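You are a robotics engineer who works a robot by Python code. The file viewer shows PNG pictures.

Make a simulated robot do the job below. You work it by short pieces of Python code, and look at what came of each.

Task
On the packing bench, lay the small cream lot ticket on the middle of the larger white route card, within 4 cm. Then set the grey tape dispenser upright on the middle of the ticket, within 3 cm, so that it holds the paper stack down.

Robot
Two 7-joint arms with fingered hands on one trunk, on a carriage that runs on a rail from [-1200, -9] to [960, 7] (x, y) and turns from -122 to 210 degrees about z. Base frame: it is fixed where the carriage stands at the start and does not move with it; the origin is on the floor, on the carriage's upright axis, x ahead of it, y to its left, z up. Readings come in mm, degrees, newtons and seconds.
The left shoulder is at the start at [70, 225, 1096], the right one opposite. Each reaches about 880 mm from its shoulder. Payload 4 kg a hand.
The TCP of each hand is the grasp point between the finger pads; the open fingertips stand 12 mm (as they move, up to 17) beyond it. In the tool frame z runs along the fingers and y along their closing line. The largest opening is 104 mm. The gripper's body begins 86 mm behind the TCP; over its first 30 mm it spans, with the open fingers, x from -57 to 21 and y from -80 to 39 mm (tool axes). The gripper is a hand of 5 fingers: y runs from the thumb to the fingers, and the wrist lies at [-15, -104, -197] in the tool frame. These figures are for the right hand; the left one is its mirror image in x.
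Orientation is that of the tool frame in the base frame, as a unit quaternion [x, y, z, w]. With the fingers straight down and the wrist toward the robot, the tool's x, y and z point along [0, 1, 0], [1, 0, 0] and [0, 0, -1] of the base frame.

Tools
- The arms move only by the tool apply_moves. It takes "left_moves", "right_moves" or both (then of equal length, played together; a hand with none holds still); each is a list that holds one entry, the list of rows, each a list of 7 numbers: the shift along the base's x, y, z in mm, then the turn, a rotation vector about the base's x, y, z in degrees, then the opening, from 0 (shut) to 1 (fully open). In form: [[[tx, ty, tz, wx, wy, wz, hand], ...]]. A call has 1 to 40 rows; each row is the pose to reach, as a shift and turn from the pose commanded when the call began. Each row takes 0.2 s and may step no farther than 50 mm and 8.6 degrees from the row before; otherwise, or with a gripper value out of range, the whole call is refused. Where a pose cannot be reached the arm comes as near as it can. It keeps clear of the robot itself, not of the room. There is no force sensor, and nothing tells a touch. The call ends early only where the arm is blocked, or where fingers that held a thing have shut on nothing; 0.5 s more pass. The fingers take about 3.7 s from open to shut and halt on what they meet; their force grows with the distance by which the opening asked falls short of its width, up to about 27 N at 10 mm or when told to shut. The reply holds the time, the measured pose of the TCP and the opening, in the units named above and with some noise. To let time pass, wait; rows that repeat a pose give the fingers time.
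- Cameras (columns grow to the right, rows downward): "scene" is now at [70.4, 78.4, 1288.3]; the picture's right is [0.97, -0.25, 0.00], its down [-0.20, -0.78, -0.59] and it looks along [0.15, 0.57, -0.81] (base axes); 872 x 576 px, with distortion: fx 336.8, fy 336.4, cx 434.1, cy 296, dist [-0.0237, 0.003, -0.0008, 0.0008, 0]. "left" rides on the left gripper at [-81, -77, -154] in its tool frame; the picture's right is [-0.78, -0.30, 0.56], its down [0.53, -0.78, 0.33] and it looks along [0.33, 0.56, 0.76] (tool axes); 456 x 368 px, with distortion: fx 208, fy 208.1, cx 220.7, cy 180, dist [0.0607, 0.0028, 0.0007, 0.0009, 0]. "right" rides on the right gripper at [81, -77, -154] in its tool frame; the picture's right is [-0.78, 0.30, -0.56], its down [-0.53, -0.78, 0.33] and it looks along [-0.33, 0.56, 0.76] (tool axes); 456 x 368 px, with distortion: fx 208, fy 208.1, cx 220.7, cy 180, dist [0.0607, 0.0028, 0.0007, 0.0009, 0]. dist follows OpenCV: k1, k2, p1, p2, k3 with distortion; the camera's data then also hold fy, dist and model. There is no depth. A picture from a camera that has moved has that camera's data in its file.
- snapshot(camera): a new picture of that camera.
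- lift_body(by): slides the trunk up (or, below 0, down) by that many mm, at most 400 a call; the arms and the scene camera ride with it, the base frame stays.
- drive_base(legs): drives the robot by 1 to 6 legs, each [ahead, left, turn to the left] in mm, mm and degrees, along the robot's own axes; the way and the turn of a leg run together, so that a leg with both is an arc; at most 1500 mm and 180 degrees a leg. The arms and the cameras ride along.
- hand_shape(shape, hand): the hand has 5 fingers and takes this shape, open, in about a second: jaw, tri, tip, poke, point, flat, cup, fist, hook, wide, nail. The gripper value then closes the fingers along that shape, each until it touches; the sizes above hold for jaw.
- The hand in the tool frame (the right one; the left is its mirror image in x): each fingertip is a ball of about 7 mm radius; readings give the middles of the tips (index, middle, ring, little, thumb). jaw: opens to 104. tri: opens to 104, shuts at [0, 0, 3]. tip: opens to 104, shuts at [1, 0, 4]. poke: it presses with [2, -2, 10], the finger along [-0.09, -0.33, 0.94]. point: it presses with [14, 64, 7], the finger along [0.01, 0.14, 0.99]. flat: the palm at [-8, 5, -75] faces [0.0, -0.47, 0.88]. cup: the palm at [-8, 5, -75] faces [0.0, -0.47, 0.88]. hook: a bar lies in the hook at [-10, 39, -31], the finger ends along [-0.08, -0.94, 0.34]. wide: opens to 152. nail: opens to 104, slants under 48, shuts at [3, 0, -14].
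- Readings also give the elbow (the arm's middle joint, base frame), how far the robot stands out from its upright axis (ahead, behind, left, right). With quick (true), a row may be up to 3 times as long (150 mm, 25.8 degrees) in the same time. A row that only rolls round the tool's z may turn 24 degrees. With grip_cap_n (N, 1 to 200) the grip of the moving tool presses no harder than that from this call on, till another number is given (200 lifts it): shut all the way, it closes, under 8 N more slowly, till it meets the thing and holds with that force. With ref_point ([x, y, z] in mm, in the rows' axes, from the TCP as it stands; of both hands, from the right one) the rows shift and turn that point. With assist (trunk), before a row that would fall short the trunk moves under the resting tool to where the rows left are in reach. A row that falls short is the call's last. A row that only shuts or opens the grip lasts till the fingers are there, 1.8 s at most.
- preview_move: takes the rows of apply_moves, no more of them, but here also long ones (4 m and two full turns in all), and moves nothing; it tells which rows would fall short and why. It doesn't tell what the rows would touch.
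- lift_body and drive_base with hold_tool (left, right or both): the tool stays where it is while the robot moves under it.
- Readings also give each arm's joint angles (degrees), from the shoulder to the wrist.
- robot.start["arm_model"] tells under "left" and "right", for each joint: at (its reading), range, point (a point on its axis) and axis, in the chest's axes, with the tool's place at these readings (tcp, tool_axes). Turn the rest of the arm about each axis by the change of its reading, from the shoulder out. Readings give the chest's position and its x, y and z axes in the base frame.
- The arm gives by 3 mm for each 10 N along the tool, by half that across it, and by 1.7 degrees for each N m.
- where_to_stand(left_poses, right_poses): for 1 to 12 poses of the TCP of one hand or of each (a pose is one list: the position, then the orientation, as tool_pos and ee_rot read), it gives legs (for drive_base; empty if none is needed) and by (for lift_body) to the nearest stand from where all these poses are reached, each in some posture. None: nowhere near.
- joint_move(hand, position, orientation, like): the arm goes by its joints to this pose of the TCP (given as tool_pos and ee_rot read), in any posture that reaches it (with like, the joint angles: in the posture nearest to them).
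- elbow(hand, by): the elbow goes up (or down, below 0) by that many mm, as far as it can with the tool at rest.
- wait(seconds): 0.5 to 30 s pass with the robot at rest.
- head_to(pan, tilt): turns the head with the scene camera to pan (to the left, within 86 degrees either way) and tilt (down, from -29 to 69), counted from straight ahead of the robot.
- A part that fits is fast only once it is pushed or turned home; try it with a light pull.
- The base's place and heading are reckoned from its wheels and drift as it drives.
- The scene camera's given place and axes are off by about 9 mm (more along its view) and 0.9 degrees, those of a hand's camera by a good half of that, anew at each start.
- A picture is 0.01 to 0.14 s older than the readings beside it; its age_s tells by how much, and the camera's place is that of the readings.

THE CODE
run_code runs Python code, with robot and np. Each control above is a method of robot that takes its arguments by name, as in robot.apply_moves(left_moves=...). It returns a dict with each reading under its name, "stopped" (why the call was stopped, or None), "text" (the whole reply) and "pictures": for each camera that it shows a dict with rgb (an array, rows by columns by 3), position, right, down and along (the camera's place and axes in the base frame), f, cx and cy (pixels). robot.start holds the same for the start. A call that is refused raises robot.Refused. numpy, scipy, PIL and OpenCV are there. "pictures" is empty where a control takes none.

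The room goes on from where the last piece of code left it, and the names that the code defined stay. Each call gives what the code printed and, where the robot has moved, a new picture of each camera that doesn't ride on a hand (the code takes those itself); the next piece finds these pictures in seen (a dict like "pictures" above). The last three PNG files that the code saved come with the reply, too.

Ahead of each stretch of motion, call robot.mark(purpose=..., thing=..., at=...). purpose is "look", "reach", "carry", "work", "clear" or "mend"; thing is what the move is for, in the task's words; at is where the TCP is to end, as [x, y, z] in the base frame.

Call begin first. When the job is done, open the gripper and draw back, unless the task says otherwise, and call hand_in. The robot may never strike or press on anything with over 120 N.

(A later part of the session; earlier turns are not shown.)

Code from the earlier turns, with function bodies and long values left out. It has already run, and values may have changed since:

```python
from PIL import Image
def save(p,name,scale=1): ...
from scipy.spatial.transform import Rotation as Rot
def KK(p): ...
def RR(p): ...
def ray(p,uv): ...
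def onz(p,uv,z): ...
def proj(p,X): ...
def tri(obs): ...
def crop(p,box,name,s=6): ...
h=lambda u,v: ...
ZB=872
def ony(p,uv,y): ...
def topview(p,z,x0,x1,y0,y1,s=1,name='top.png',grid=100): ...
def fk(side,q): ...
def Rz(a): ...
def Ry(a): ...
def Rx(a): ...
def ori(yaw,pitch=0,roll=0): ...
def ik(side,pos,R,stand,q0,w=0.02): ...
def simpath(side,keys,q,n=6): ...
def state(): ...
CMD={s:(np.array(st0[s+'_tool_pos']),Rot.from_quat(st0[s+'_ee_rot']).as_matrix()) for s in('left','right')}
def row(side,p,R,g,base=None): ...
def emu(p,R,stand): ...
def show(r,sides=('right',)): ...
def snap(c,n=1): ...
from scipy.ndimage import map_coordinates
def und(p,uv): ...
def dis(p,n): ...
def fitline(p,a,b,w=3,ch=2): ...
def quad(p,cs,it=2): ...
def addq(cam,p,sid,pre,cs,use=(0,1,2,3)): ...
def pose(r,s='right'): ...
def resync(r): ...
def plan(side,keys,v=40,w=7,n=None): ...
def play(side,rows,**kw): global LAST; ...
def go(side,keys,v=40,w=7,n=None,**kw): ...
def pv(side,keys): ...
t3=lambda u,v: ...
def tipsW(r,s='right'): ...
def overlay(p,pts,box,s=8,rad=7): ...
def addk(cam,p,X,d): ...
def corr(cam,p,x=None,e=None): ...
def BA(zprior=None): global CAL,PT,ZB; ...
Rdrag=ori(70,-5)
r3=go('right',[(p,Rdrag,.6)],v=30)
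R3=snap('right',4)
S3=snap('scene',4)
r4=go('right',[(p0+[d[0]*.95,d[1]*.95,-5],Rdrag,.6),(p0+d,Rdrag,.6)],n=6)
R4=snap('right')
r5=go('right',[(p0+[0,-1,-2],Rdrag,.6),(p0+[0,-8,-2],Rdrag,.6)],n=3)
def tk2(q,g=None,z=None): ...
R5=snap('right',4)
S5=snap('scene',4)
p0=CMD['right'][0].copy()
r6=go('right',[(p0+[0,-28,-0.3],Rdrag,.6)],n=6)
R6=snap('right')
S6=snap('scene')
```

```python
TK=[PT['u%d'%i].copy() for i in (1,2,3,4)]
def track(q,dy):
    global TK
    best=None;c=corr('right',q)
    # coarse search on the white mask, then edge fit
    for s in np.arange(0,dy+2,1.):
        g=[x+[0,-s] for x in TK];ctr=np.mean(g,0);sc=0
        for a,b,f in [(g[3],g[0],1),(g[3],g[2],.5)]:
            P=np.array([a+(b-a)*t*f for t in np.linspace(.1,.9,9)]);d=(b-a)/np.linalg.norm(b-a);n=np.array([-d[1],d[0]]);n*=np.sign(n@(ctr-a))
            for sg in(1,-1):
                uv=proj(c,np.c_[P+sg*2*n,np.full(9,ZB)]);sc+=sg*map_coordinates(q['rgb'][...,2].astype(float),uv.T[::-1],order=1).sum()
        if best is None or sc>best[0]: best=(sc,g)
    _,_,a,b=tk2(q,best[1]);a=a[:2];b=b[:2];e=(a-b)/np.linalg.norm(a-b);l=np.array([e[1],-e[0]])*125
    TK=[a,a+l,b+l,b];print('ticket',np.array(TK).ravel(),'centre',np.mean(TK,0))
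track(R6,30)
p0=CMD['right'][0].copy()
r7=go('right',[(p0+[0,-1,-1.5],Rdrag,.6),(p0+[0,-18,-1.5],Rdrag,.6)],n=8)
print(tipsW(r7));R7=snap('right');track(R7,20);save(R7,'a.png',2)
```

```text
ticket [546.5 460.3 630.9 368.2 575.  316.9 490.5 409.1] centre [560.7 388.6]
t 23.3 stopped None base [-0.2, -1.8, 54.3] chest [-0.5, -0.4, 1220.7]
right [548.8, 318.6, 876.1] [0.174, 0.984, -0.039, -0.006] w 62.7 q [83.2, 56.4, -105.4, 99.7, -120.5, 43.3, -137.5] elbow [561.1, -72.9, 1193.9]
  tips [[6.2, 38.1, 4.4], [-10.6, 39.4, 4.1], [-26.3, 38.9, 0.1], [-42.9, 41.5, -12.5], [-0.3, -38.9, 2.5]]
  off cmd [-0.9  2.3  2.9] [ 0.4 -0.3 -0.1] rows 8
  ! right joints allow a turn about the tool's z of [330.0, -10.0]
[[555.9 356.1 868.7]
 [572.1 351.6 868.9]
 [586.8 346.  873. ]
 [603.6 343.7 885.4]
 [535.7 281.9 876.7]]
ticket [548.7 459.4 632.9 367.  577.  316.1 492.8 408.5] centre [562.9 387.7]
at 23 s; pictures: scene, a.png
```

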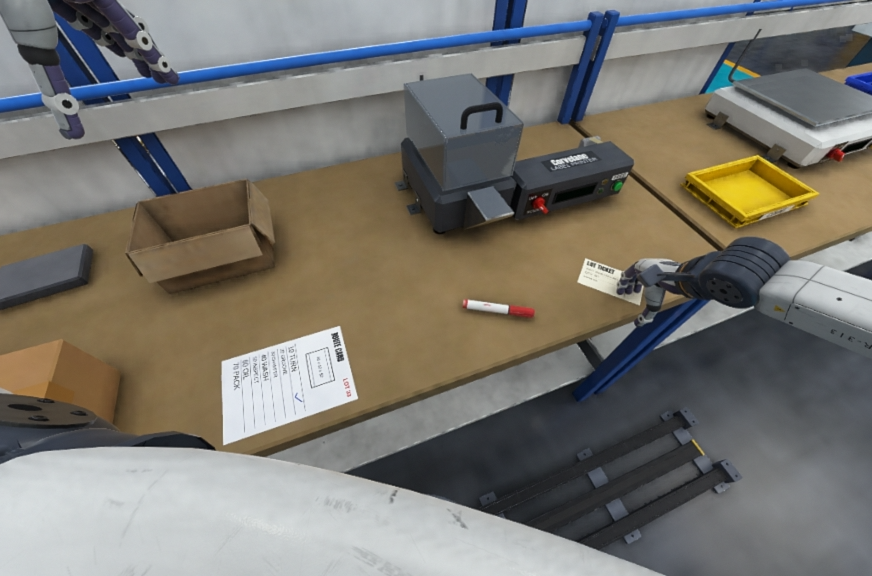

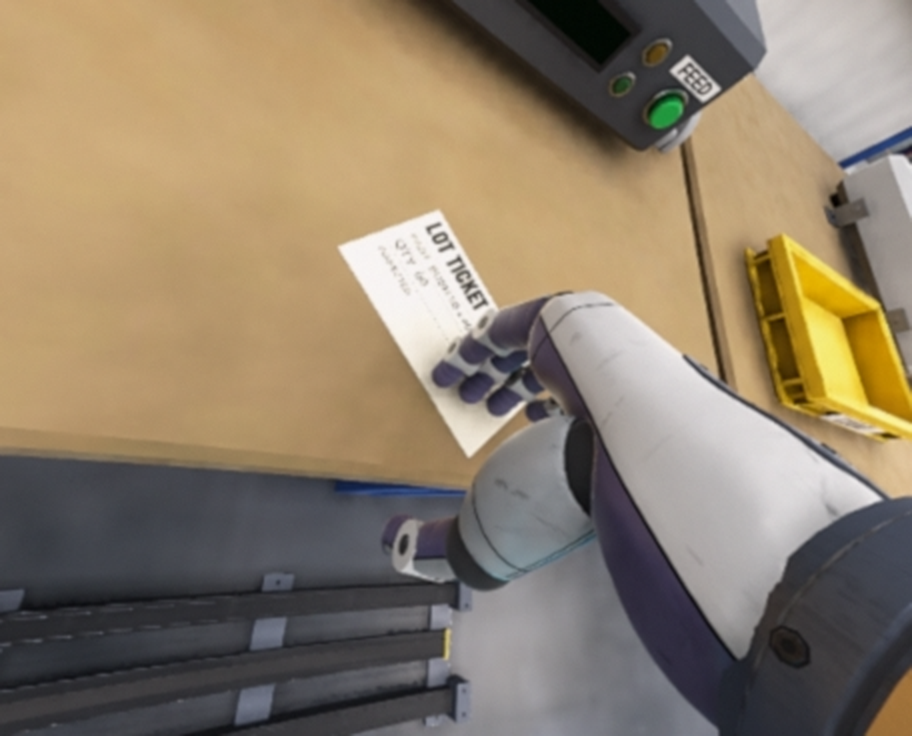

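```python
Rd2=ori(80,28);T1=np.array(robot.start['right_fingertips']);mid=T1[:2].mean(0)
pT=np.array([564,384,871.5])-Rd2@mid
p0=CMD['right'][0].copy();print(p0,pT)
Rm=ori(76,14);pm=np.array([564,376,881])-Rm@mid
keys=[(p0+[0,0,7],Rdrag,1),(pm,Rm,1),(pT+[0,0,6],Rd2,1),(pT,Rd2,1)]
ok=pv('right',keys+[(pT+[0,-62,0],Rd2,1),((575,270,872),ori(80,55),.7),((575,283,864),ori(80,75),.4)])
rows=[row('right',*keys[0])]
for s in (np.arange(1,10)/9):
    s2=s*s*(3-2*s)*.5+s*.5
    R_=ori(70+10*s2,-5+33*s2);a=p0+Rdrag@mid;t=np.array([564,384,0.])*s2+a*(1-s2);t[2]=877+4*np.sin(np.pi*s)
    rows.append(row('right',t-R_@mid,R_,1));print((t-R_@mid),'thumb',t-R_@mid+R_@T1[4])
rows+=[row('right',pT+[0,0,2],Rd2,1),row('right',pT,Rd2,1)]
if ok:
    robot.mark(purpose='mend',thing='lot ticket',at=pT.round().tolist())
    r8=play('right',rows);print(tipsW(r8));R8=snap('right');track(R8,4);save(R8,'a.png',3)
```

```text
[549.7 316.3 873.2] [553.  332.5 847.1]
every row is in reach
right fingertips at the last pose, as now bent (base frame): [[571.0, 298.0, 899.0], [588.0, 295.0, 900.0], [603.0, 288.0, 901.0], [617.0, 275.0, 906.0], [573.0, 276.0, 825.0]]
[549.8 316.8 884.1] thumb [531.  261.3 884.4]
[549.9 317.7 882. ] thumb [532.2 261.9 878.8]
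[550.2 319.  878.8] thumb [533.7 263.2 871.5]
[550.6 320.8 874.8] thumb [535.7 265.3 863. ]
[551.1 323.  870.2] thumb [537.8 268.3 853.9]
[551.7 325.6 865.3] thumb [540.  271.9 844.7]
[552.2 328.2 860.5] thumb [542.  275.9 836.1]
[552.7 330.6 856.2] thumb [543.6 279.6 828.7]
[553.  332.5 852.6] thumb [544.8 282.5 822.9]
t 26.2 stopped None base [-0.2, -1.8, 54.3] chest [-0.0, -0.2, 1220.5]
right [552.9, 331.6, 847.1] [0.086, 0.966, 0.241, 0.02] w 101.4 q [29.9, 59.8, -56.1, 99.3, -161.9, 12.7, -135.1] elbow [515.5, -158.7, 1065.0]
  tips [[6.2, 58.8, 3.5], [-10.9, 59.2, 4.4], [-26.6, 59.3, 0.5], [-43.3, 56.0, -17.9], [0.0, -59.7, 2.4]]
  off cmd [-0.1 -0.9  0. ] [ 0.   0.2 -0.1] rows 12
  ! right joints allow a turn about the tool's z of [30.0, -70.0]
[[556.3 385.4 871.6]
 [573.3 383.2 871. ]
 [588.4 378.7 874.4]
 [602.9 364.4 889.1]
 [543.7 280.8 817. ]]
ticket [549.6 465.4 634.3 373.5 579.5 323.  494.8 414.9] centre [564.6 394.2]
at 26 s; pictures: scene, a.png
```

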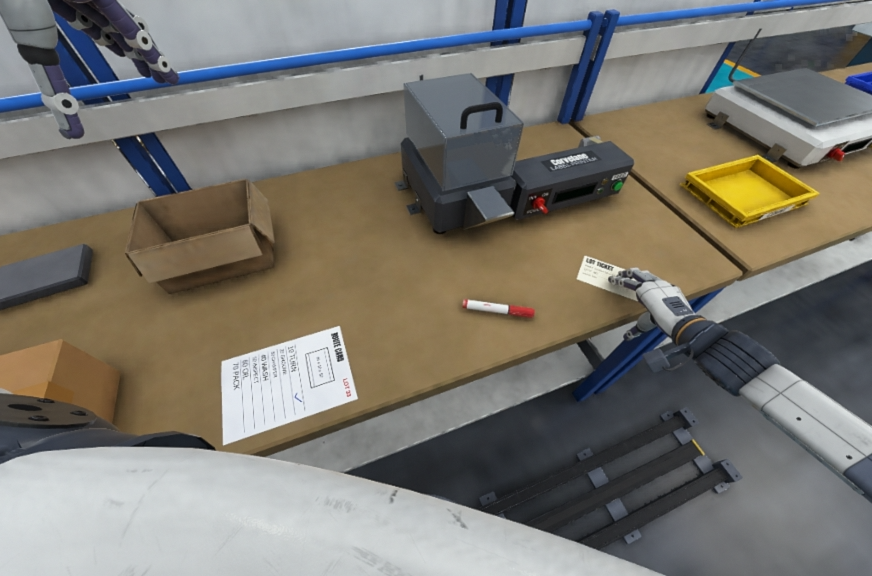

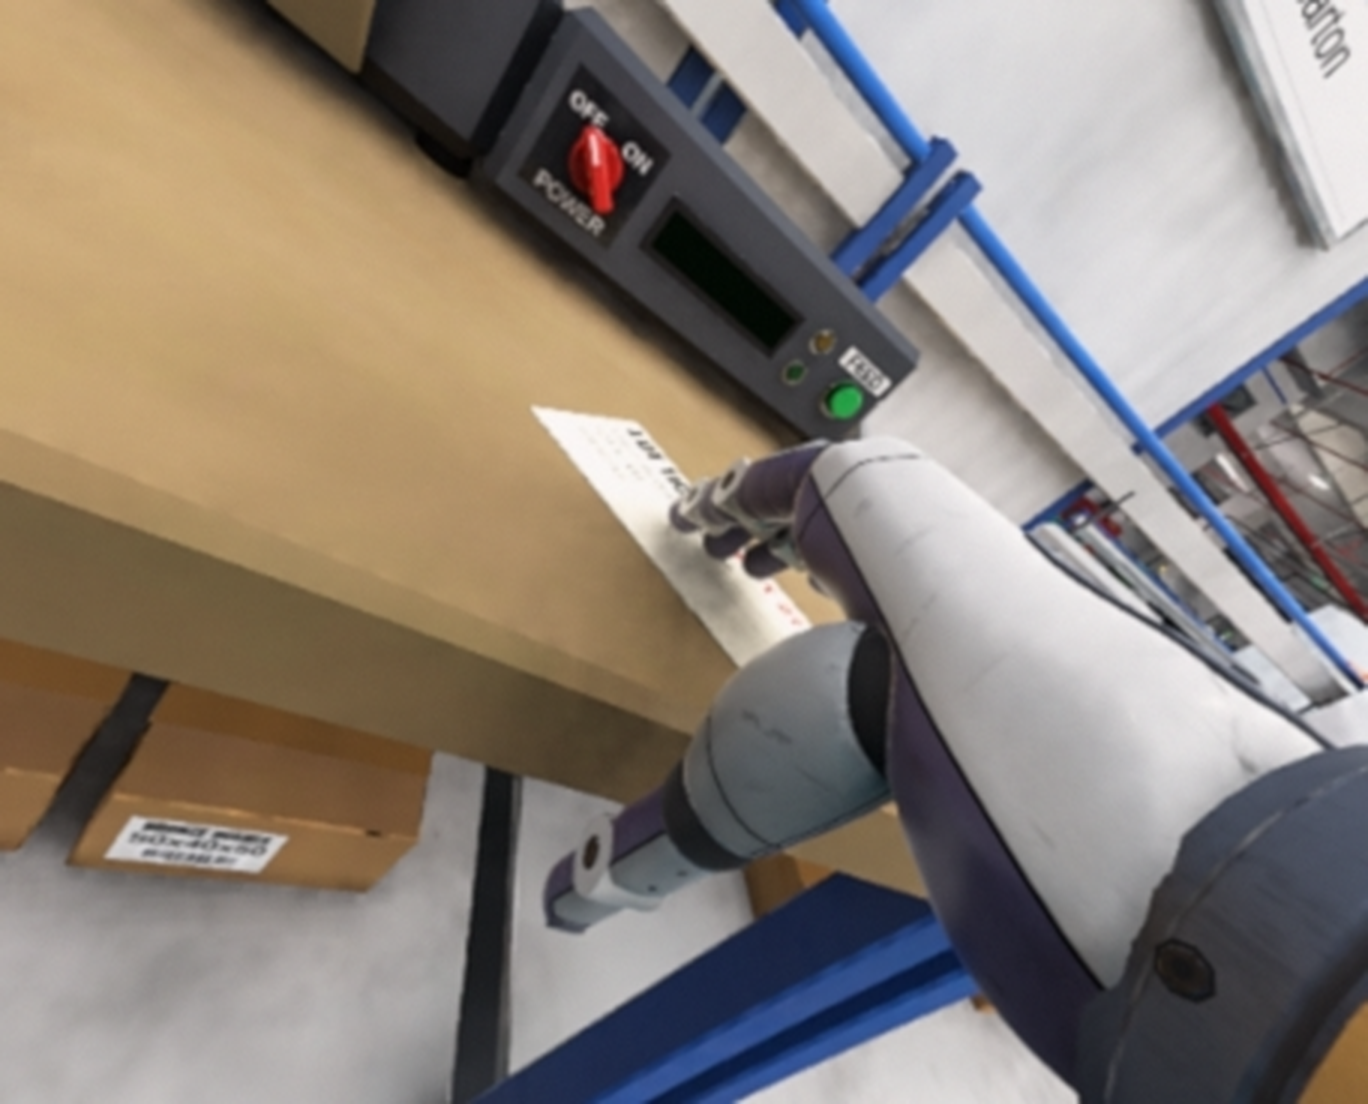

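```python
def trackS(q,lo,hi):
    global TK
    best=None;c=corr('scene',q)
    for s in np.arange(lo,hi,1.):
        g=[x+[0,-s] for x in TK];ctr=np.mean(g,0);sc=0
        for a,b,f in [(g[3],g[0],1),(g[3],g[2],.5)]:
            P=np.array([a+(b-a)*t*f for t in np.linspace(.1,.9,9)]);d=(b-a)/np.linalg.norm(b-a);n=np.array([-d[1],d[0]]);n*=np.sign(n@(ctr-a))
            for sg in(1,-1):
                uv=proj(c,np.c_[P+sg*3*n,np.full(9,ZB)]);sc+=sg*map_coordinates(q['rgb'][...,2].astype(float),uv.T[::-1],order=1).sum()
        if best is None or sc>best[0]: best=(sc,g)
    cs=proj(c,[(*x,ZB) for x in best[1]])
    for _ in range(2):
        l0=fitline(q,cs[0],cs[0]+(cs[1]-cs[0])*.45,w=2);l2=fitline(q,cs[3],cs[3]+(cs[2]-cs[3])*.6);l3=fitline(q,cs[3],cs[0])
        for i,a,b in [(0,l0,l3),(3,l2,l3)]:
            x=np.cross(a,b);cs[i]=dis(q,x[:2]/x[2])[0]
    a=onz(c,cs[0],ZB)[:2];b=onz(c,cs[3],ZB)[:2];e=(a-b)/np.linalg.norm(a-b);l=np.array([e[1],-e[0]])*125
    TK=[a,a+l,b+l,b];print('ticket',np.array(TK).ravel(),'centre',np.mean(TK,0))
trackS(S6,-8,8);trackS(snap('scene'),-8,8)
p0=CMD['right'][0].copy()
robot.mark(purpose='work',thing='lot ticket',at=(p0+[0,-62,-3.5]).round().tolist())
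r9=go('right',[(p0+[0,-.5,-3.5],Rd2,1),(p0+[0,-14,-3.5],Rd2,1)],n=5)
print(tipsW(r9));trackS(snap('scene'),-4,18);R9=snap('right');save(R9,'a.png',2)
```

```text
ticket [549.7 463.3 633.7 370.8 577.3 319.6 493.2 412.1] centre [563.5 391.4]
ticket [553.2 468.9 637.3 376.3 580.5 324.8 496.5 417.3] centre [566.9 396.8]
t 27.5 stopped None base [-0.2, -1.8, 54.3] chest [-2.1, -0.8, 1221.0]
right [552.2, 319.0, 843.2] [0.086, 0.966, 0.242, 0.02] w 101.4 q [23.9, 60.0, -49.7, 100.5, -156.0, 12.5, -143.1] elbow [508.4, -170.5, 1057.3]
  tips [[6.2, 58.8, 3.5], [-10.9, 59.2, 4.4], [-26.6, 59.3, 0.5], [-43.3, 56.0, -17.9], [0.0, -59.7, 2.4]]
  off cmd [-0.8  0.5 -0.4] [ 0.1  0.1 -0.1] rows 5
  ! right joints allow a turn about the tool's z of [30.0, -10.0]
[[555.6 372.8 867.8]
 [572.6 370.5 867.2]
 [587.7 366.  870.6]
 [602.2 351.7 885.2]
 [543.  268.3 813. ]]
ticket [553.2 459.9 637.9 367.9 581.8 316.3 497.1 408.2] centre [567.5 388.1]
at 28 s; pictures: scene, a.png
```

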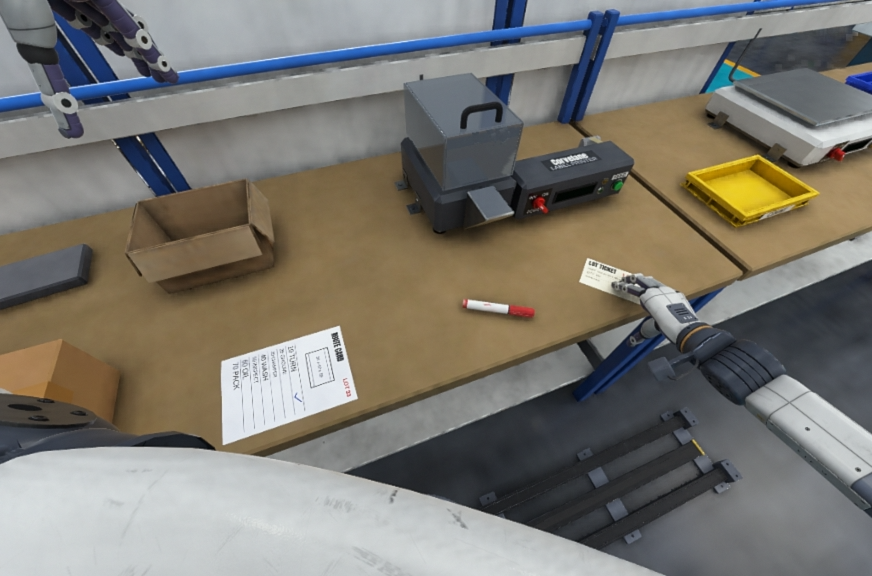

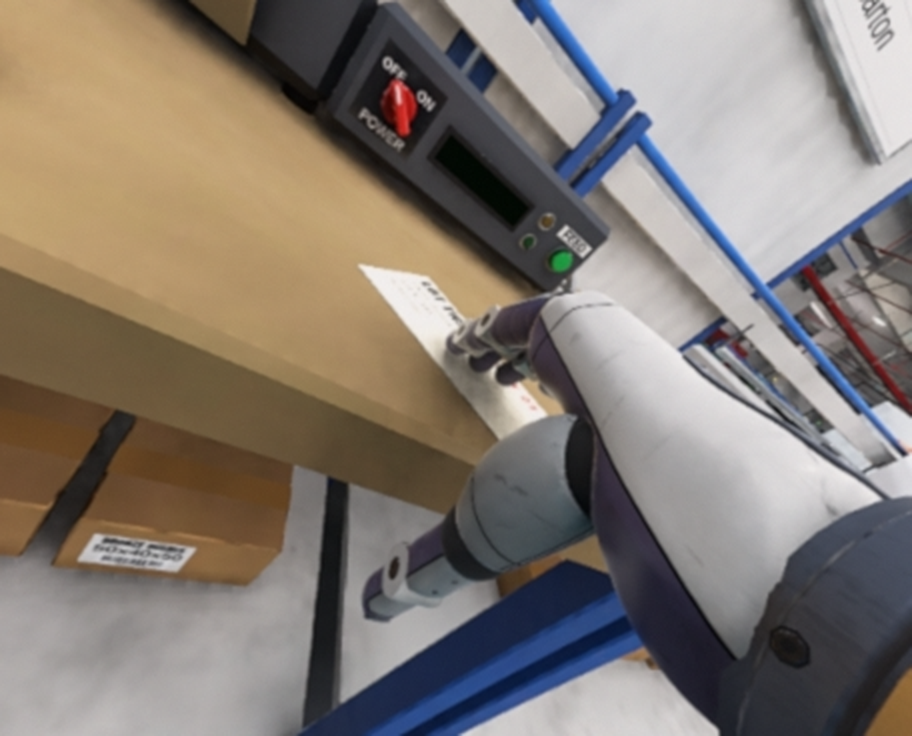

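```python
p0=CMD['right'][0].copy();c0=np.mean(TK,0)
r10=go('right',[(p0+[0,-24,0],Rd2,1)],n=6)
print(tipsW(r10));trackS(snap('scene'),-4,28);R10=snap('right');save(R10,'a.png',2);print(np.mean(TK,0)-c0)
```

```text
t 29.0 stopped None base [-0.2, -1.8, 54.3] chest [-2.1, -0.8, 1220.9]
right [552.9, 294.5, 841.3] [0.086, 0.966, 0.241, 0.02] w 101.4 q [17.2, 62.4, -44.1, 103.1, -154.5, 11.2, -145.4] elbow [501.0, -194.8, 1064.5]
  tips [[6.2, 58.8, 3.5], [-10.9, 59.2, 4.4], [-26.6, 59.3, 0.5], [-43.3, 56.0, -17.9], [0.0, -59.7, 2.4]]
  off cmd [-0.1  0.  -2.3] [ 0.   0.2 -0.1] rows 6
  ! right joints allow a turn about the tool's z of [30.0, -10.0]
[[556.3 348.3 865.8]
 [573.3 346.1 865.2]
 [588.4 341.6 868.6]
 [602.9 327.3 883.3]
 [543.7 243.7 811.2]]
ticket [553.7 448.9 636.6 355.3 579.7 304.9 496.8 398.4] centre [566.7 376.9]
[ -0.8 -11.2]
at 29 s; pictures: scene, a.png
```

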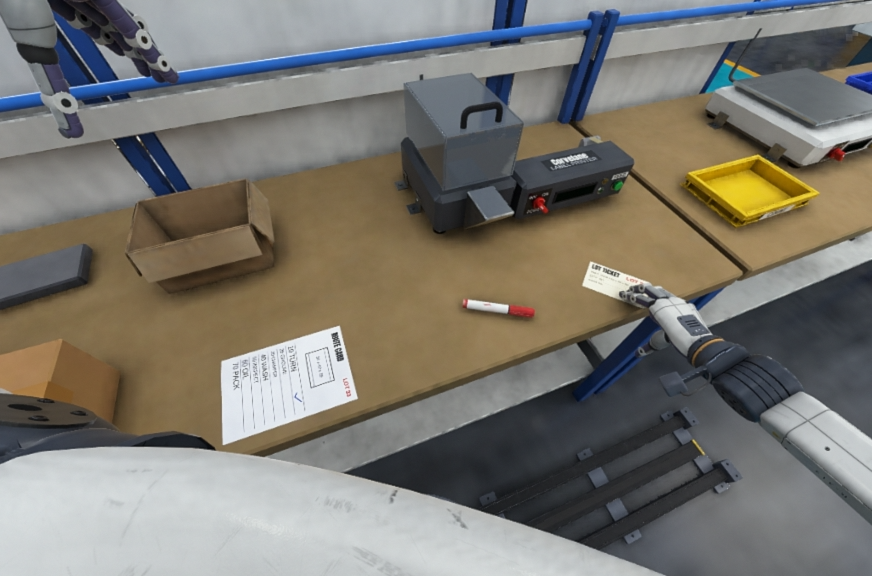

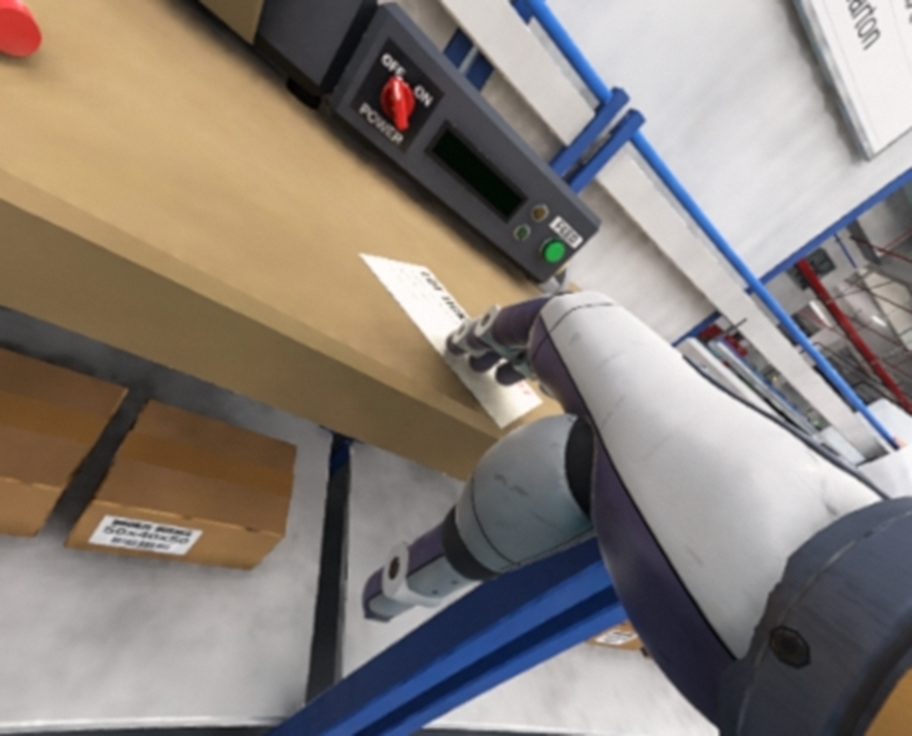

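```python
p0=CMD['right'][0].copy();c0=np.mean(TK,0)
r11=go('right',[(p0+[0,-32,0],Rd2,1)],n=2)
print(tipsW(r11));trackS(snap('scene'),-4,36);R11=snap('right');save(R11,'a.png',3);print(np.mean(TK,0)-c0)
```

```text
t 29.9 stopped None base [-0.2, -1.8, 54.3] chest [0.3, 0.1, 1221.6]
right [552.5, 263.1, 842.4] [0.086, 0.966, 0.242, 0.02] w 101.4 q [7.7, 65.1, -36.1, 105.8, -151.6, 9.0, -149.2] elbow [491.4, -223.7, 1071.4]
  tips [[6.2, 58.8, 3.5], [-10.9, 59.2, 4.4], [-26.6, 59.3, 0.5], [-43.3, 56.0, -17.9], [0.0, -59.7, 2.4]]
  off cmd [-0.5  0.6 -1.2] [ 0.1  0.1 -0.1] rows 2
  ! right joints allow a turn about the tool's z of [30.0, -10.0]
[[555.9 316.9 867. ]
 [572.9 314.6 866.4]
 [588.  310.1 869.8]
 [602.5 295.8 884.4]
 [543.3 212.4 812.2]]
ticket [554.1 443.6 637.  350.1 580.1 299.6 497.1 393.1] centre [567.1 371.6]
[ 0.4 -5.2]
at 30 s; pictures: scene, a.png
```

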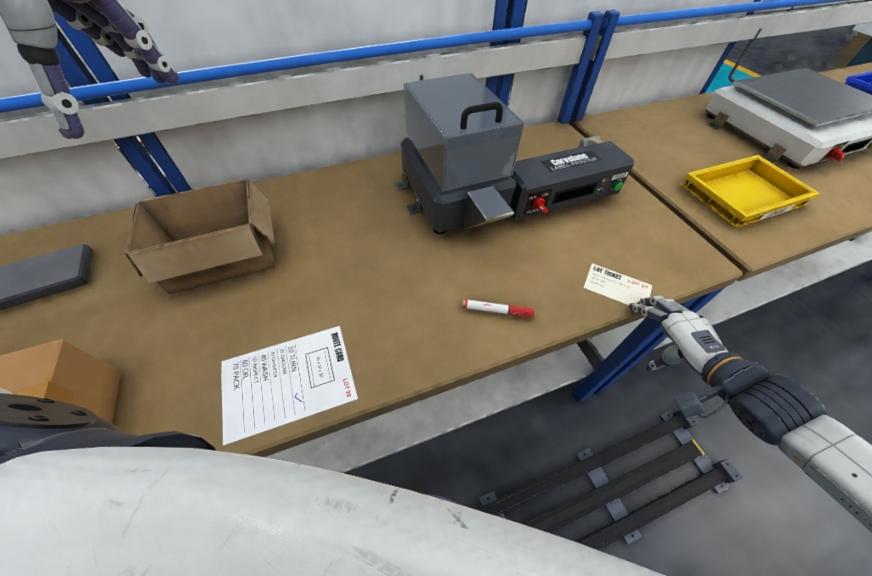

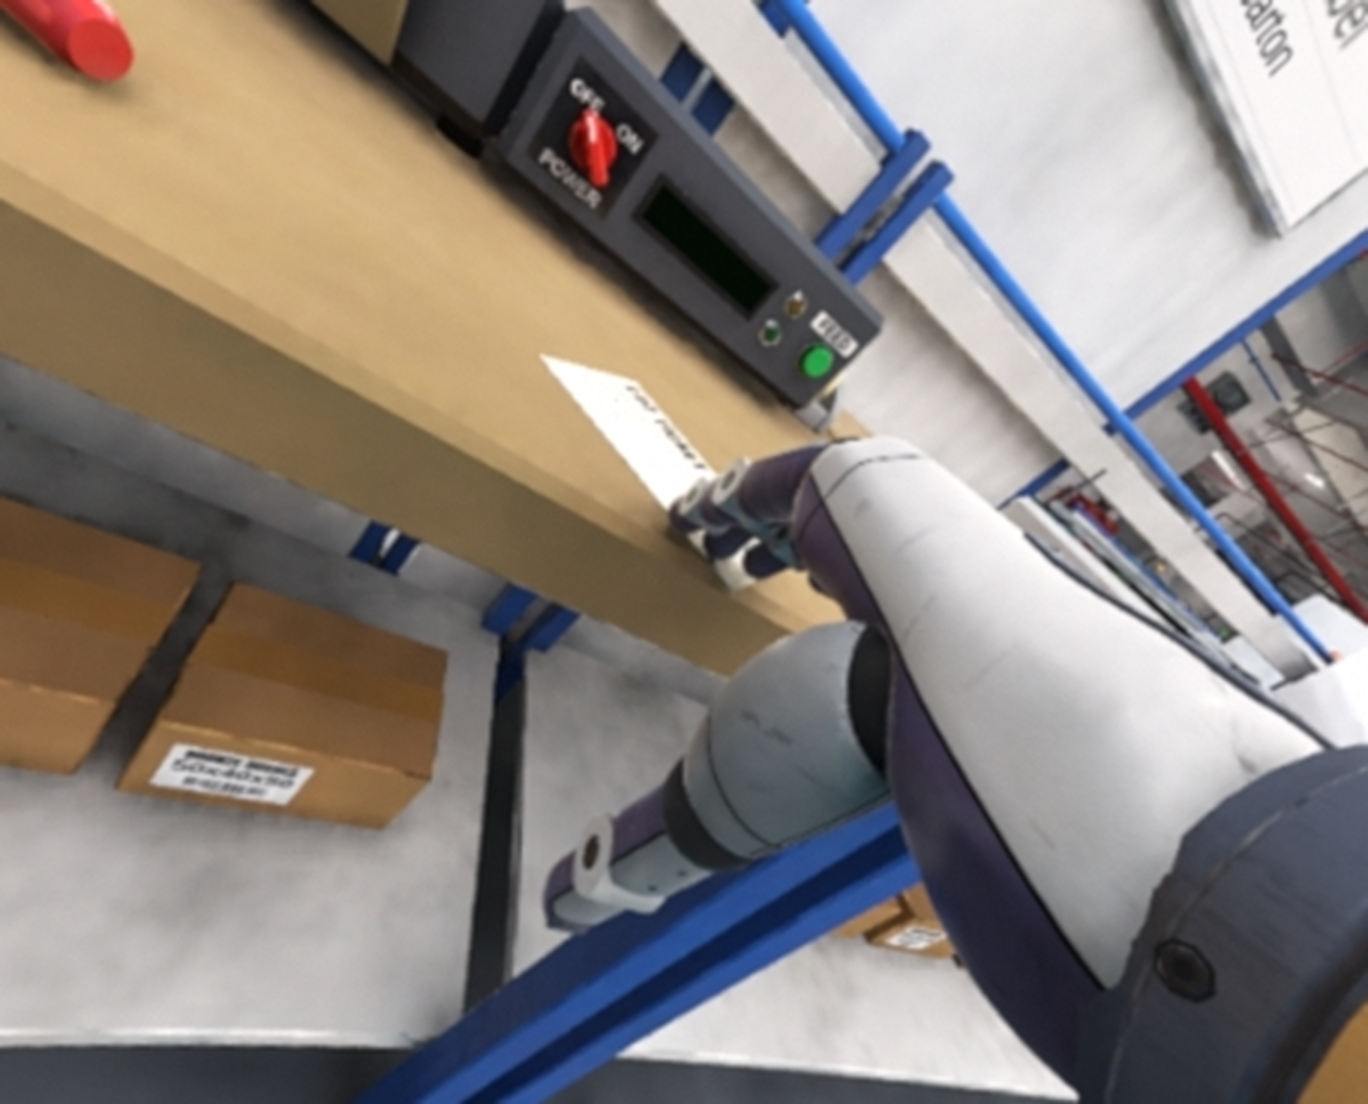

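```python
hist=[('r3',r3,R3,(549.4,477.9),(494.1,425.5),891.0),('r4',r4,R4,(549.4,477.9),(494.1,425.5),877.0),('r5',r5,R5,(549.4,474.9),(494,422.5),875.0),('r6',r6,R6,(549.7,463.3),(493.2,412.1),874.7),('r7',r7,R7,(549.7,461),(493.2,410),873.2),
('r8',r8,R8,(553.2,468.9),(496.5,417.3),847.1),('r9',r9,R9,(553.2,459.9),(497.1,408.2),843.6),('r10',r10,R10,(553.7,448.9),(496.8,398.4),843.6),('r11',r11,R11,(554.1,443.6),(497.1,393.1),843.6)]
for n,r_,q,a,b,zc in hist:
    a=np.array(a);b=np.array(b);e=(a-b)/np.linalg.norm(a-b);l=np.array([e[1],-e[0]])*125
    u0,u3,_,_=tk2(q,[a,a+l,b+l,b]);c=corr('right',q);zs=[]
    for uv,X in((u0,a),(u3,b)):
        o,d=ray(c,uv);s=(X-o[:2])@d[:2]/(d[:2]@d[:2]);zs.append(o[2]+s*d[2])
    T=tipsW(r_);print(n,'plane',np.array(zs),'tips',T[:2,2],'above',T[:2,2]-np.mean(zs),'tcp',r_['right_tool_pos'][2],'cmd',zc,'cam z',round(q['position'][2],1), 'fk', (Rz(r_['robot x, y, heading'][2])@fk('right',r_['right_joint angles'])[0]+r_['chest position']))
R11=snap('right',4);crop(R11,(190,140,280,215),'a.png',14)
```

```text
r3 plane [861.3 864. ] tips [881.7 882.1] above [19.  19.5] tcp 889.5 cmd 891.0 cam z 1049.4 fk [575.  411.2 889. ]
r4 plane [860.1 859.2] tips [868.3 868.8] above [8.7 9.1] tcp 876.1 cmd 877.0 cam z 1037.6 fk [550.8 370.6 875.7]
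r5 plane [860.  859.3] tips [868.3 867.8] above [8.6 8.2] tcp 875.0 cmd 875.0 cam z 1035.9 fk [550.1 363.3 875.2]
r6 plane [857.7 856.3] tips [867.5 867.8] above [10.5 10.8] tcp 875.0 cmd 874.7 cam z 1035.7 fk [550.  335.1 874.9]
r7 plane [860.1 859.6] tips [868.7 868.9] above [8.9 9.1] tcp 876.1 cmd 873.2 cam z 1035.4 fk [549.3 317.6 874.3]
r8 plane [861.  860.5] tips [871.6 871. ] above [10.8 10.2] tcp 847.1 cmd 847.1 cam z 946.3 fk [553.7 331.8 844.8]
r9 plane [860.2 859.8] tips [867.8 867.2] above [7.8 7.2] tcp 843.2 cmd 843.6 cam z 942.7 fk [551.  318.3 842.9]
r10 plane [862.3 861.6] tips [865.8 865.2] above [3.9 3.2] tcp 841.3 cmd 843.6 cam z 944.2 fk [550.3 293.7 842.6]
r11 plane [861.  860.4] tips [867.  866.4] above [6.3 5.6] tcp 842.4 cmd 843.6 cam z 943.4 fk [553.  263.6 843.1]
at 30 s; pictures: a.png
```

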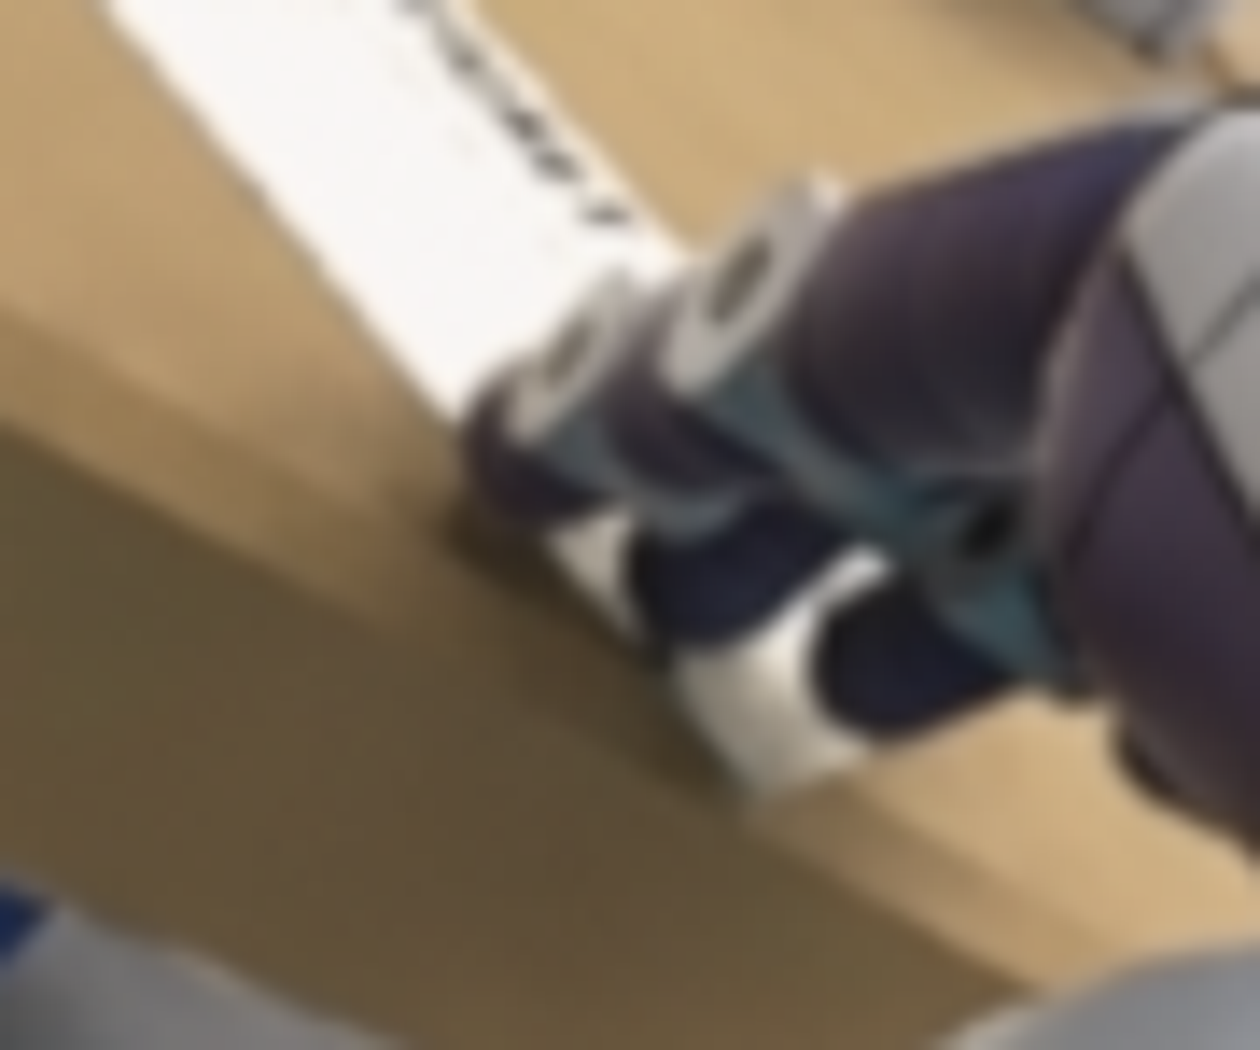

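```python
p0=CMD['right'][0].copy();pS=np.array([554.5,338,844.3])
robot.mark(purpose='mend',thing='lot ticket',at=pS.round().tolist())
rows=[row('right',p,Rd2,1) for p in [p0+[0,0,7],p0+[0,10,11],p0+[.5,32,12],p0+[1,56,11],pS+[0,-3,7],pS+[0,0,2.5],pS]]
r12=play('right',rows);trackS(snap('scene'),-6,6);c0=np.mean(TK,0)
def fkz(r_): return (Rz(r_['robot x, y, heading'][2])@fk('right',r_['right_joint angles'])[0]+[0,0,1221.3])-CMD['right'][0]
print(fkz(r12))
robot.mark(purpose='work',thing='lot ticket',at=(pS+[0,-46,0]).round().tolist())
r13=play('right',[[0,-1.5*i,0,0,0,0,1] for i in range(1,11)]);trackS(snap('scene'),-4,18);print(np.mean(TK,0)-c0,fkz(r13))
```

```text
t 31.6 stopped None base [-0.2, -1.8, 54.3] chest [0.3, -0.1, 1221.5]
right [554.3, 339.1, 843.9] [0.086, 0.966, 0.241, 0.02] w 101.4 q [24.4, 55.9, -47.2, 98.0, -147.4, 14.8, -154.1] elbow [500.7, -153.7, 1045.7]
  tips [[6.2, 58.8, 3.5], [-10.9, 59.2, 4.4], [-26.6, 59.3, 0.5], [-41.8, 56.0, -18.1], [0.0, -59.7, 2.4]]
  off cmd [-0.2  1.1 -0.4] [ 0.   0.2 -0.1] rows 7
  ! right joints allow a turn about the tool's z of [30.0, -10.0]
ticket [554.  443.6 637.  350.1 579.9 299.4 496.9 392.9] centre [567.  371.5]
[-0.2  0.8 -1.5]
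t 33.9 stopped None base [-0.2, -1.8, 54.3] chest [0.3, -0.0, 1221.5]
right [553.5, 324.6, 843.0] [0.086, 0.966, 0.242, 0.019] w 101.4 q [21.7, 57.9, -45.6, 99.8, -148.0, 13.8, -153.2] elbow [500.0, -171.1, 1050.0]
  tips [[6.2, 58.8, 3.5], [-10.9, 59.2, 4.4], [-26.6, 59.3, 0.5], [-41.8, 56.0, -18.1], [0.0, -59.7, 2.4]]
  off cmd [-1.   1.6 -1.3] [ 0.2  0.3 -0.1] rows 10
  ! right joints allow a turn about the tool's z of [30.0, -10.0]
ticket [554.1 443.  637.2 349.6 580.4 299.  497.3 392.4] centre [567.2 371. ]
[ 0.3 -0.5] [-0.7  0.7 -1.4]
at 34 s; pictures: scene
```

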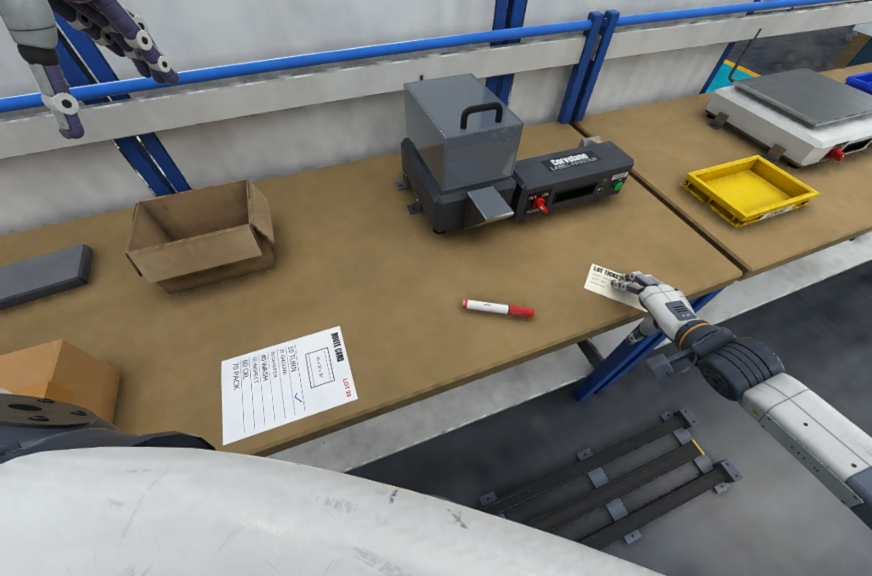

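```python
np.set_printoptions(precision=2)
for n,r_,Rc in [('r3',r3,Rdrag),('r4',r4,Rdrag),('r5',r5,Rdrag),('r6',r6,Rdrag),('r7',r7,Rdrag),('r8',r8,Rd2),('r9',r9,Rd2),('r10',r10,Rd2),('r11',r11,Rd2),('r12',r12,Rd2),('r13',r13,Rd2)]:
    p,R,_=fk('right',r_['right_joint angles']);C=Rz(54.3)
    print(n,C@p+[0,0,1221.3],np.degrees(Rot.from_matrix(C@R@Rc.T).as_rotvec()),np.degrees(Rot.from_matrix(pose(r_)[1]@Rc.T).as_rotvec()),r_['chest position'],r_['chest axes'][2])
ps=[snap('right') for _ in range(5)]
for q in [R8,R9,R10,R11]+ps: print(q['position'],np.degrees(Rot.from_matrix(RR(q)@RR(R8).T).as_rotvec()))
R13=snap('right',4);u0,u3,_,_=tk2(R13,TK);c=corr('right',R13)
for uv,X in((u0,TK[0]),(u3,TK[3])):
    o,d=ray(c,uv);s=(X-o[:2])@d[:2]/(d[:2]@d[:2]);print('cam above plane',R13['position'][2]-(o[2]+s*d[2]))
im=np.hstack([np.array(Image.fromarray(q['rgb']).crop((205,145,275,210)).resize((490,455),Image.BICUBIC)) for q in (R8,R9,R13)]);Image.fromarray(im).save('a.png')
np.set_printoptions(precision=1)
```

```text
r3 [573.84 411.   889.12] [-0.14 -0.06 -0.01] [-0.02 -0.07 -0.05] [1.2, 0.2, 1221.2] [0.0001, 0.0001, 1.0]
r4 [549.66 370.46 875.71] [-0.03 -0.08 -0.14] [-0.04 -0.18 -0.05] [1.1, 0.1, 1221.3] [0.0, 0.0, 1.0]
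r5 [549.28 363.47 875.25] [ 0.27 -0.11 -0.04] [ 0.32 -0.13 -0.06] [0.8, -0.2, 1221.3] [-0.0003, -0.0003, 1.0]
r6 [549.28 335.12 874.88] [ 0.22 -0.2   0.01] [ 0.32 -0.13 -0.06] [0.7, -0.0, 1221.3] [-0.0004, -0.0001, 1.0]
r7 [549.84 317.98 874.88] [ 0.46 -0.3  -0.03] [ 0.41 -0.26 -0.05] [-0.5, -0.4, 1220.7] [-0.0005, -0.0002, 1.0]
r8 [553.67 332.   845.63] [ 0.14  0.04 -0.04] [ 0.03  0.16 -0.13] [-0.0, -0.2, 1220.5] [0.0, 0.0, 1.0]
r9 [553.07 319.07 843.24] [ 0.18  0.17 -0.06] [ 0.14  0.15 -0.13] [-2.1, -0.8, 1221.0] [0.0, 0.0, 1.0]
r10 [552.41 294.45 842.98] [ 0.19  0.18 -0.04] [ 0.03  0.16 -0.13] [-2.1, -0.8, 1220.9] [0.0, 0.0, 1.0]
r11 [552.71 263.52 842.83] [ 0.24  0.09 -0.03] [ 0.14  0.15 -0.13] [0.3, 0.1, 1221.6] [0.0, 0.0001, 1.0]
r12 [554.32 338.76 842.79] [ 0.09  0.1  -0.03] [ 0.03  0.16 -0.13] [0.3, -0.1, 1221.5] [0.0, -0.0001, 1.0]
r13 [553.83 323.74 842.94] [ 0.15  0.17 -0.01] [ 0.15  0.26 -0.1 ] [0.3, -0.0, 1221.5] [0.0, 0.0, 1.0]
[448.7 206.3 946.3] [-0.  0. -0.]
[449.1 193.9 942.7] [-0.1  -0.03 -0.03]
[447.9 168.8 944.2] [-0.02 -0.01  0.02]
[448.  137.5 943.4] [-0.02 -0.13  0.02]
[448.5 198.4 944.6] [-0.1   0.09  0.08]
[448.5 198.4 944.6] [-0.1   0.09  0.08]
[448.5 198.4 944.6] [-0.1   0.09  0.08]
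[448.5 198.4 944.6] [-0.1   0.09  0.08]
[448.5 198.4 944.6] [-0.1   0.09  0.08]
cam above plane 83.76373328078262
cam above plane 84.09654984088479
at 34 s; pictures: a.png
```

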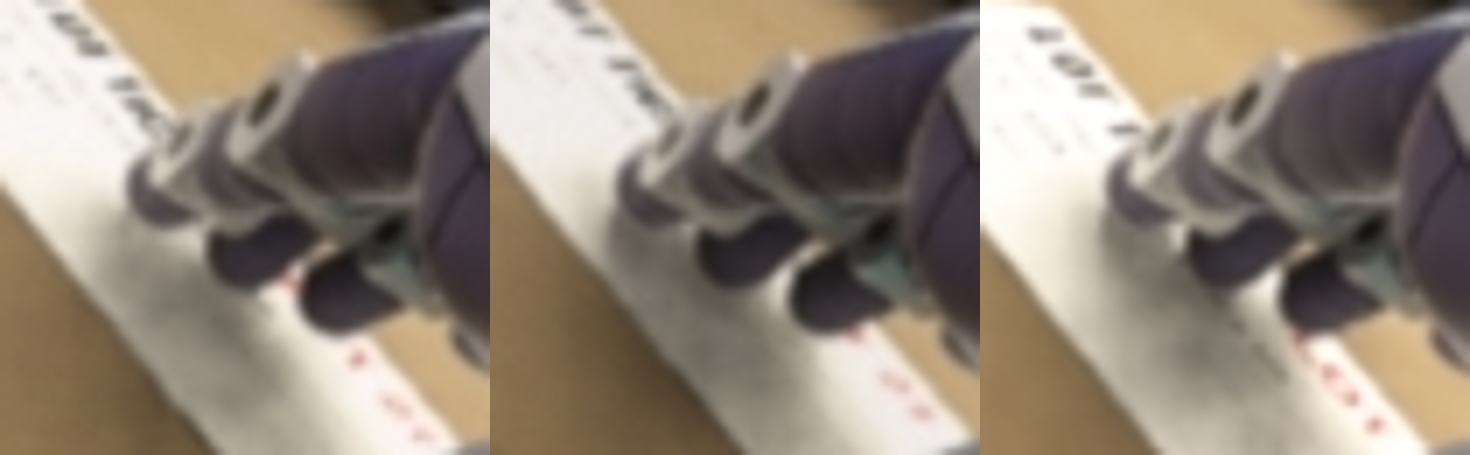

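```python
c0=np.mean(TK,0)
r14=play('right',[[0,y,z,0,0,0,1] for y,z in [(0,-1.6),(-.5,-2),(-3,-2),(-6.5,-2),(-10,-2),(-13,-2)]]);trackS(snap('scene'),-4,18);print(np.mean(TK,0)-c0,fkz(r14));print(tipsW(r14)[:2])
```

```text
t 35.5 stopped None base [-0.2, -1.8, 54.3] chest [0.2, -0.1, 1221.5]
right [554.2, 309.5, 842.7] [0.086, 0.966, 0.243, 0.021] w 101.4 q [19.0, 59.5, -44.0, 101.0, -148.8, 12.6, -152.5] elbow [498.0, -180.9, 1048.3]
  tips [[6.2, 58.8, 3.5], [-10.9, 59.2, 4.4], [-26.6, 59.3, 0.5], [-42.7, 56.6, -18.5], [0.0, -59.7, 2.4]]
  off cmd [-0.3 -0.5  0.4] [ 0.2  0.  -0.2] rows 6
  ! right joints allow a turn about the tool's z of [30.0, -10.0]
ticket [555.  429.7 636.7 335.1 579.3 285.4 497.5 380. ] centre [567.1 357.6]
[ -0.1 -13.4] [-0.2  0.2 -1. ]
[[557.6 363.2 867.4]
 [574.5 361.  866.8]]
at 36 s; pictures: scene
```

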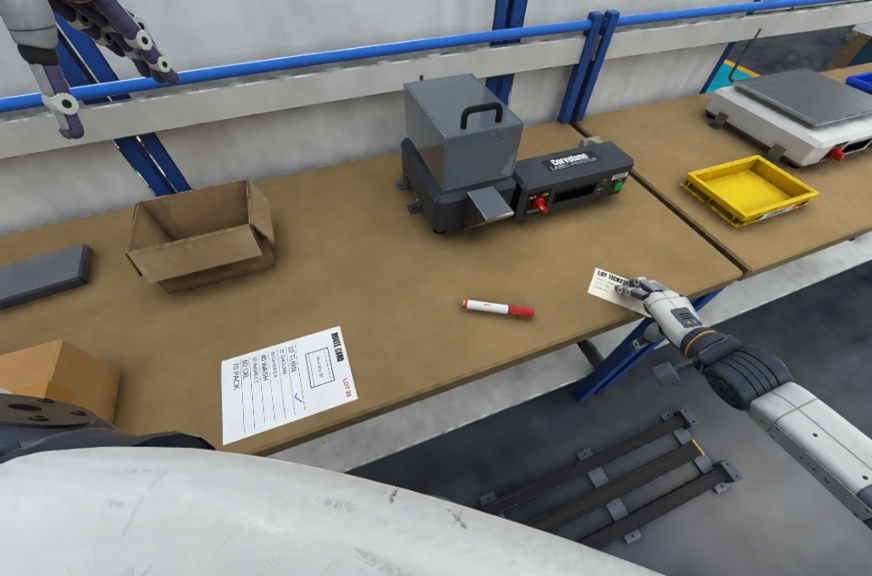

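```python
c0=np.mean(TK,0);p0=CMD['right'][0].copy()
r15=go('right',[(p0+[0,-30,0],Rd2,1)],n=9);S15=snap('scene');trackS(S15,-4,36);print(np.mean(TK,0)-c0,fkz(r15));print(tipsW(r15))
R15=snap('right');save(R15,'a.png',3)
```

```text
t 37.7 stopped None base [-0.2, -1.8, 54.3] chest [-0.0, -0.1, 1221.5]
right [553.6, 280.8, 841.8] [0.085, 0.966, 0.244, 0.019] w 101.4 q [12.5, 63.1, -39.7, 103.8, -150.3, 10.1, -150.6] elbow [495.3, -207.1, 1064.4]
  tips [[6.2, 58.8, 3.5], [-10.9, 59.2, 4.4], [-26.6, 59.3, 0.5], [-42.7, 56.6, -18.5], [0.0, -59.7, 2.4]]
  off cmd [-0.9  0.8 -0.5] [0.4 0.2 0. ] rows 9
  ! right joints allow a turn about the tool's z of [30.0, 0.0]
ticket [554.7 400.6 636.5 306.  579.4 256.7 497.7 351.3] centre [567.1 328.7]
[ -0.1 -28.9] [-0.1  0.8 -1.1]
[[556.9 334.5 866.6]
 [573.8 332.3 866. ]
 [589.  327.8 869.4]
 [603.  313.8 884.7]
 [544.5 230.2 811.4]]
at 38 s; pictures: scene, a.png
```

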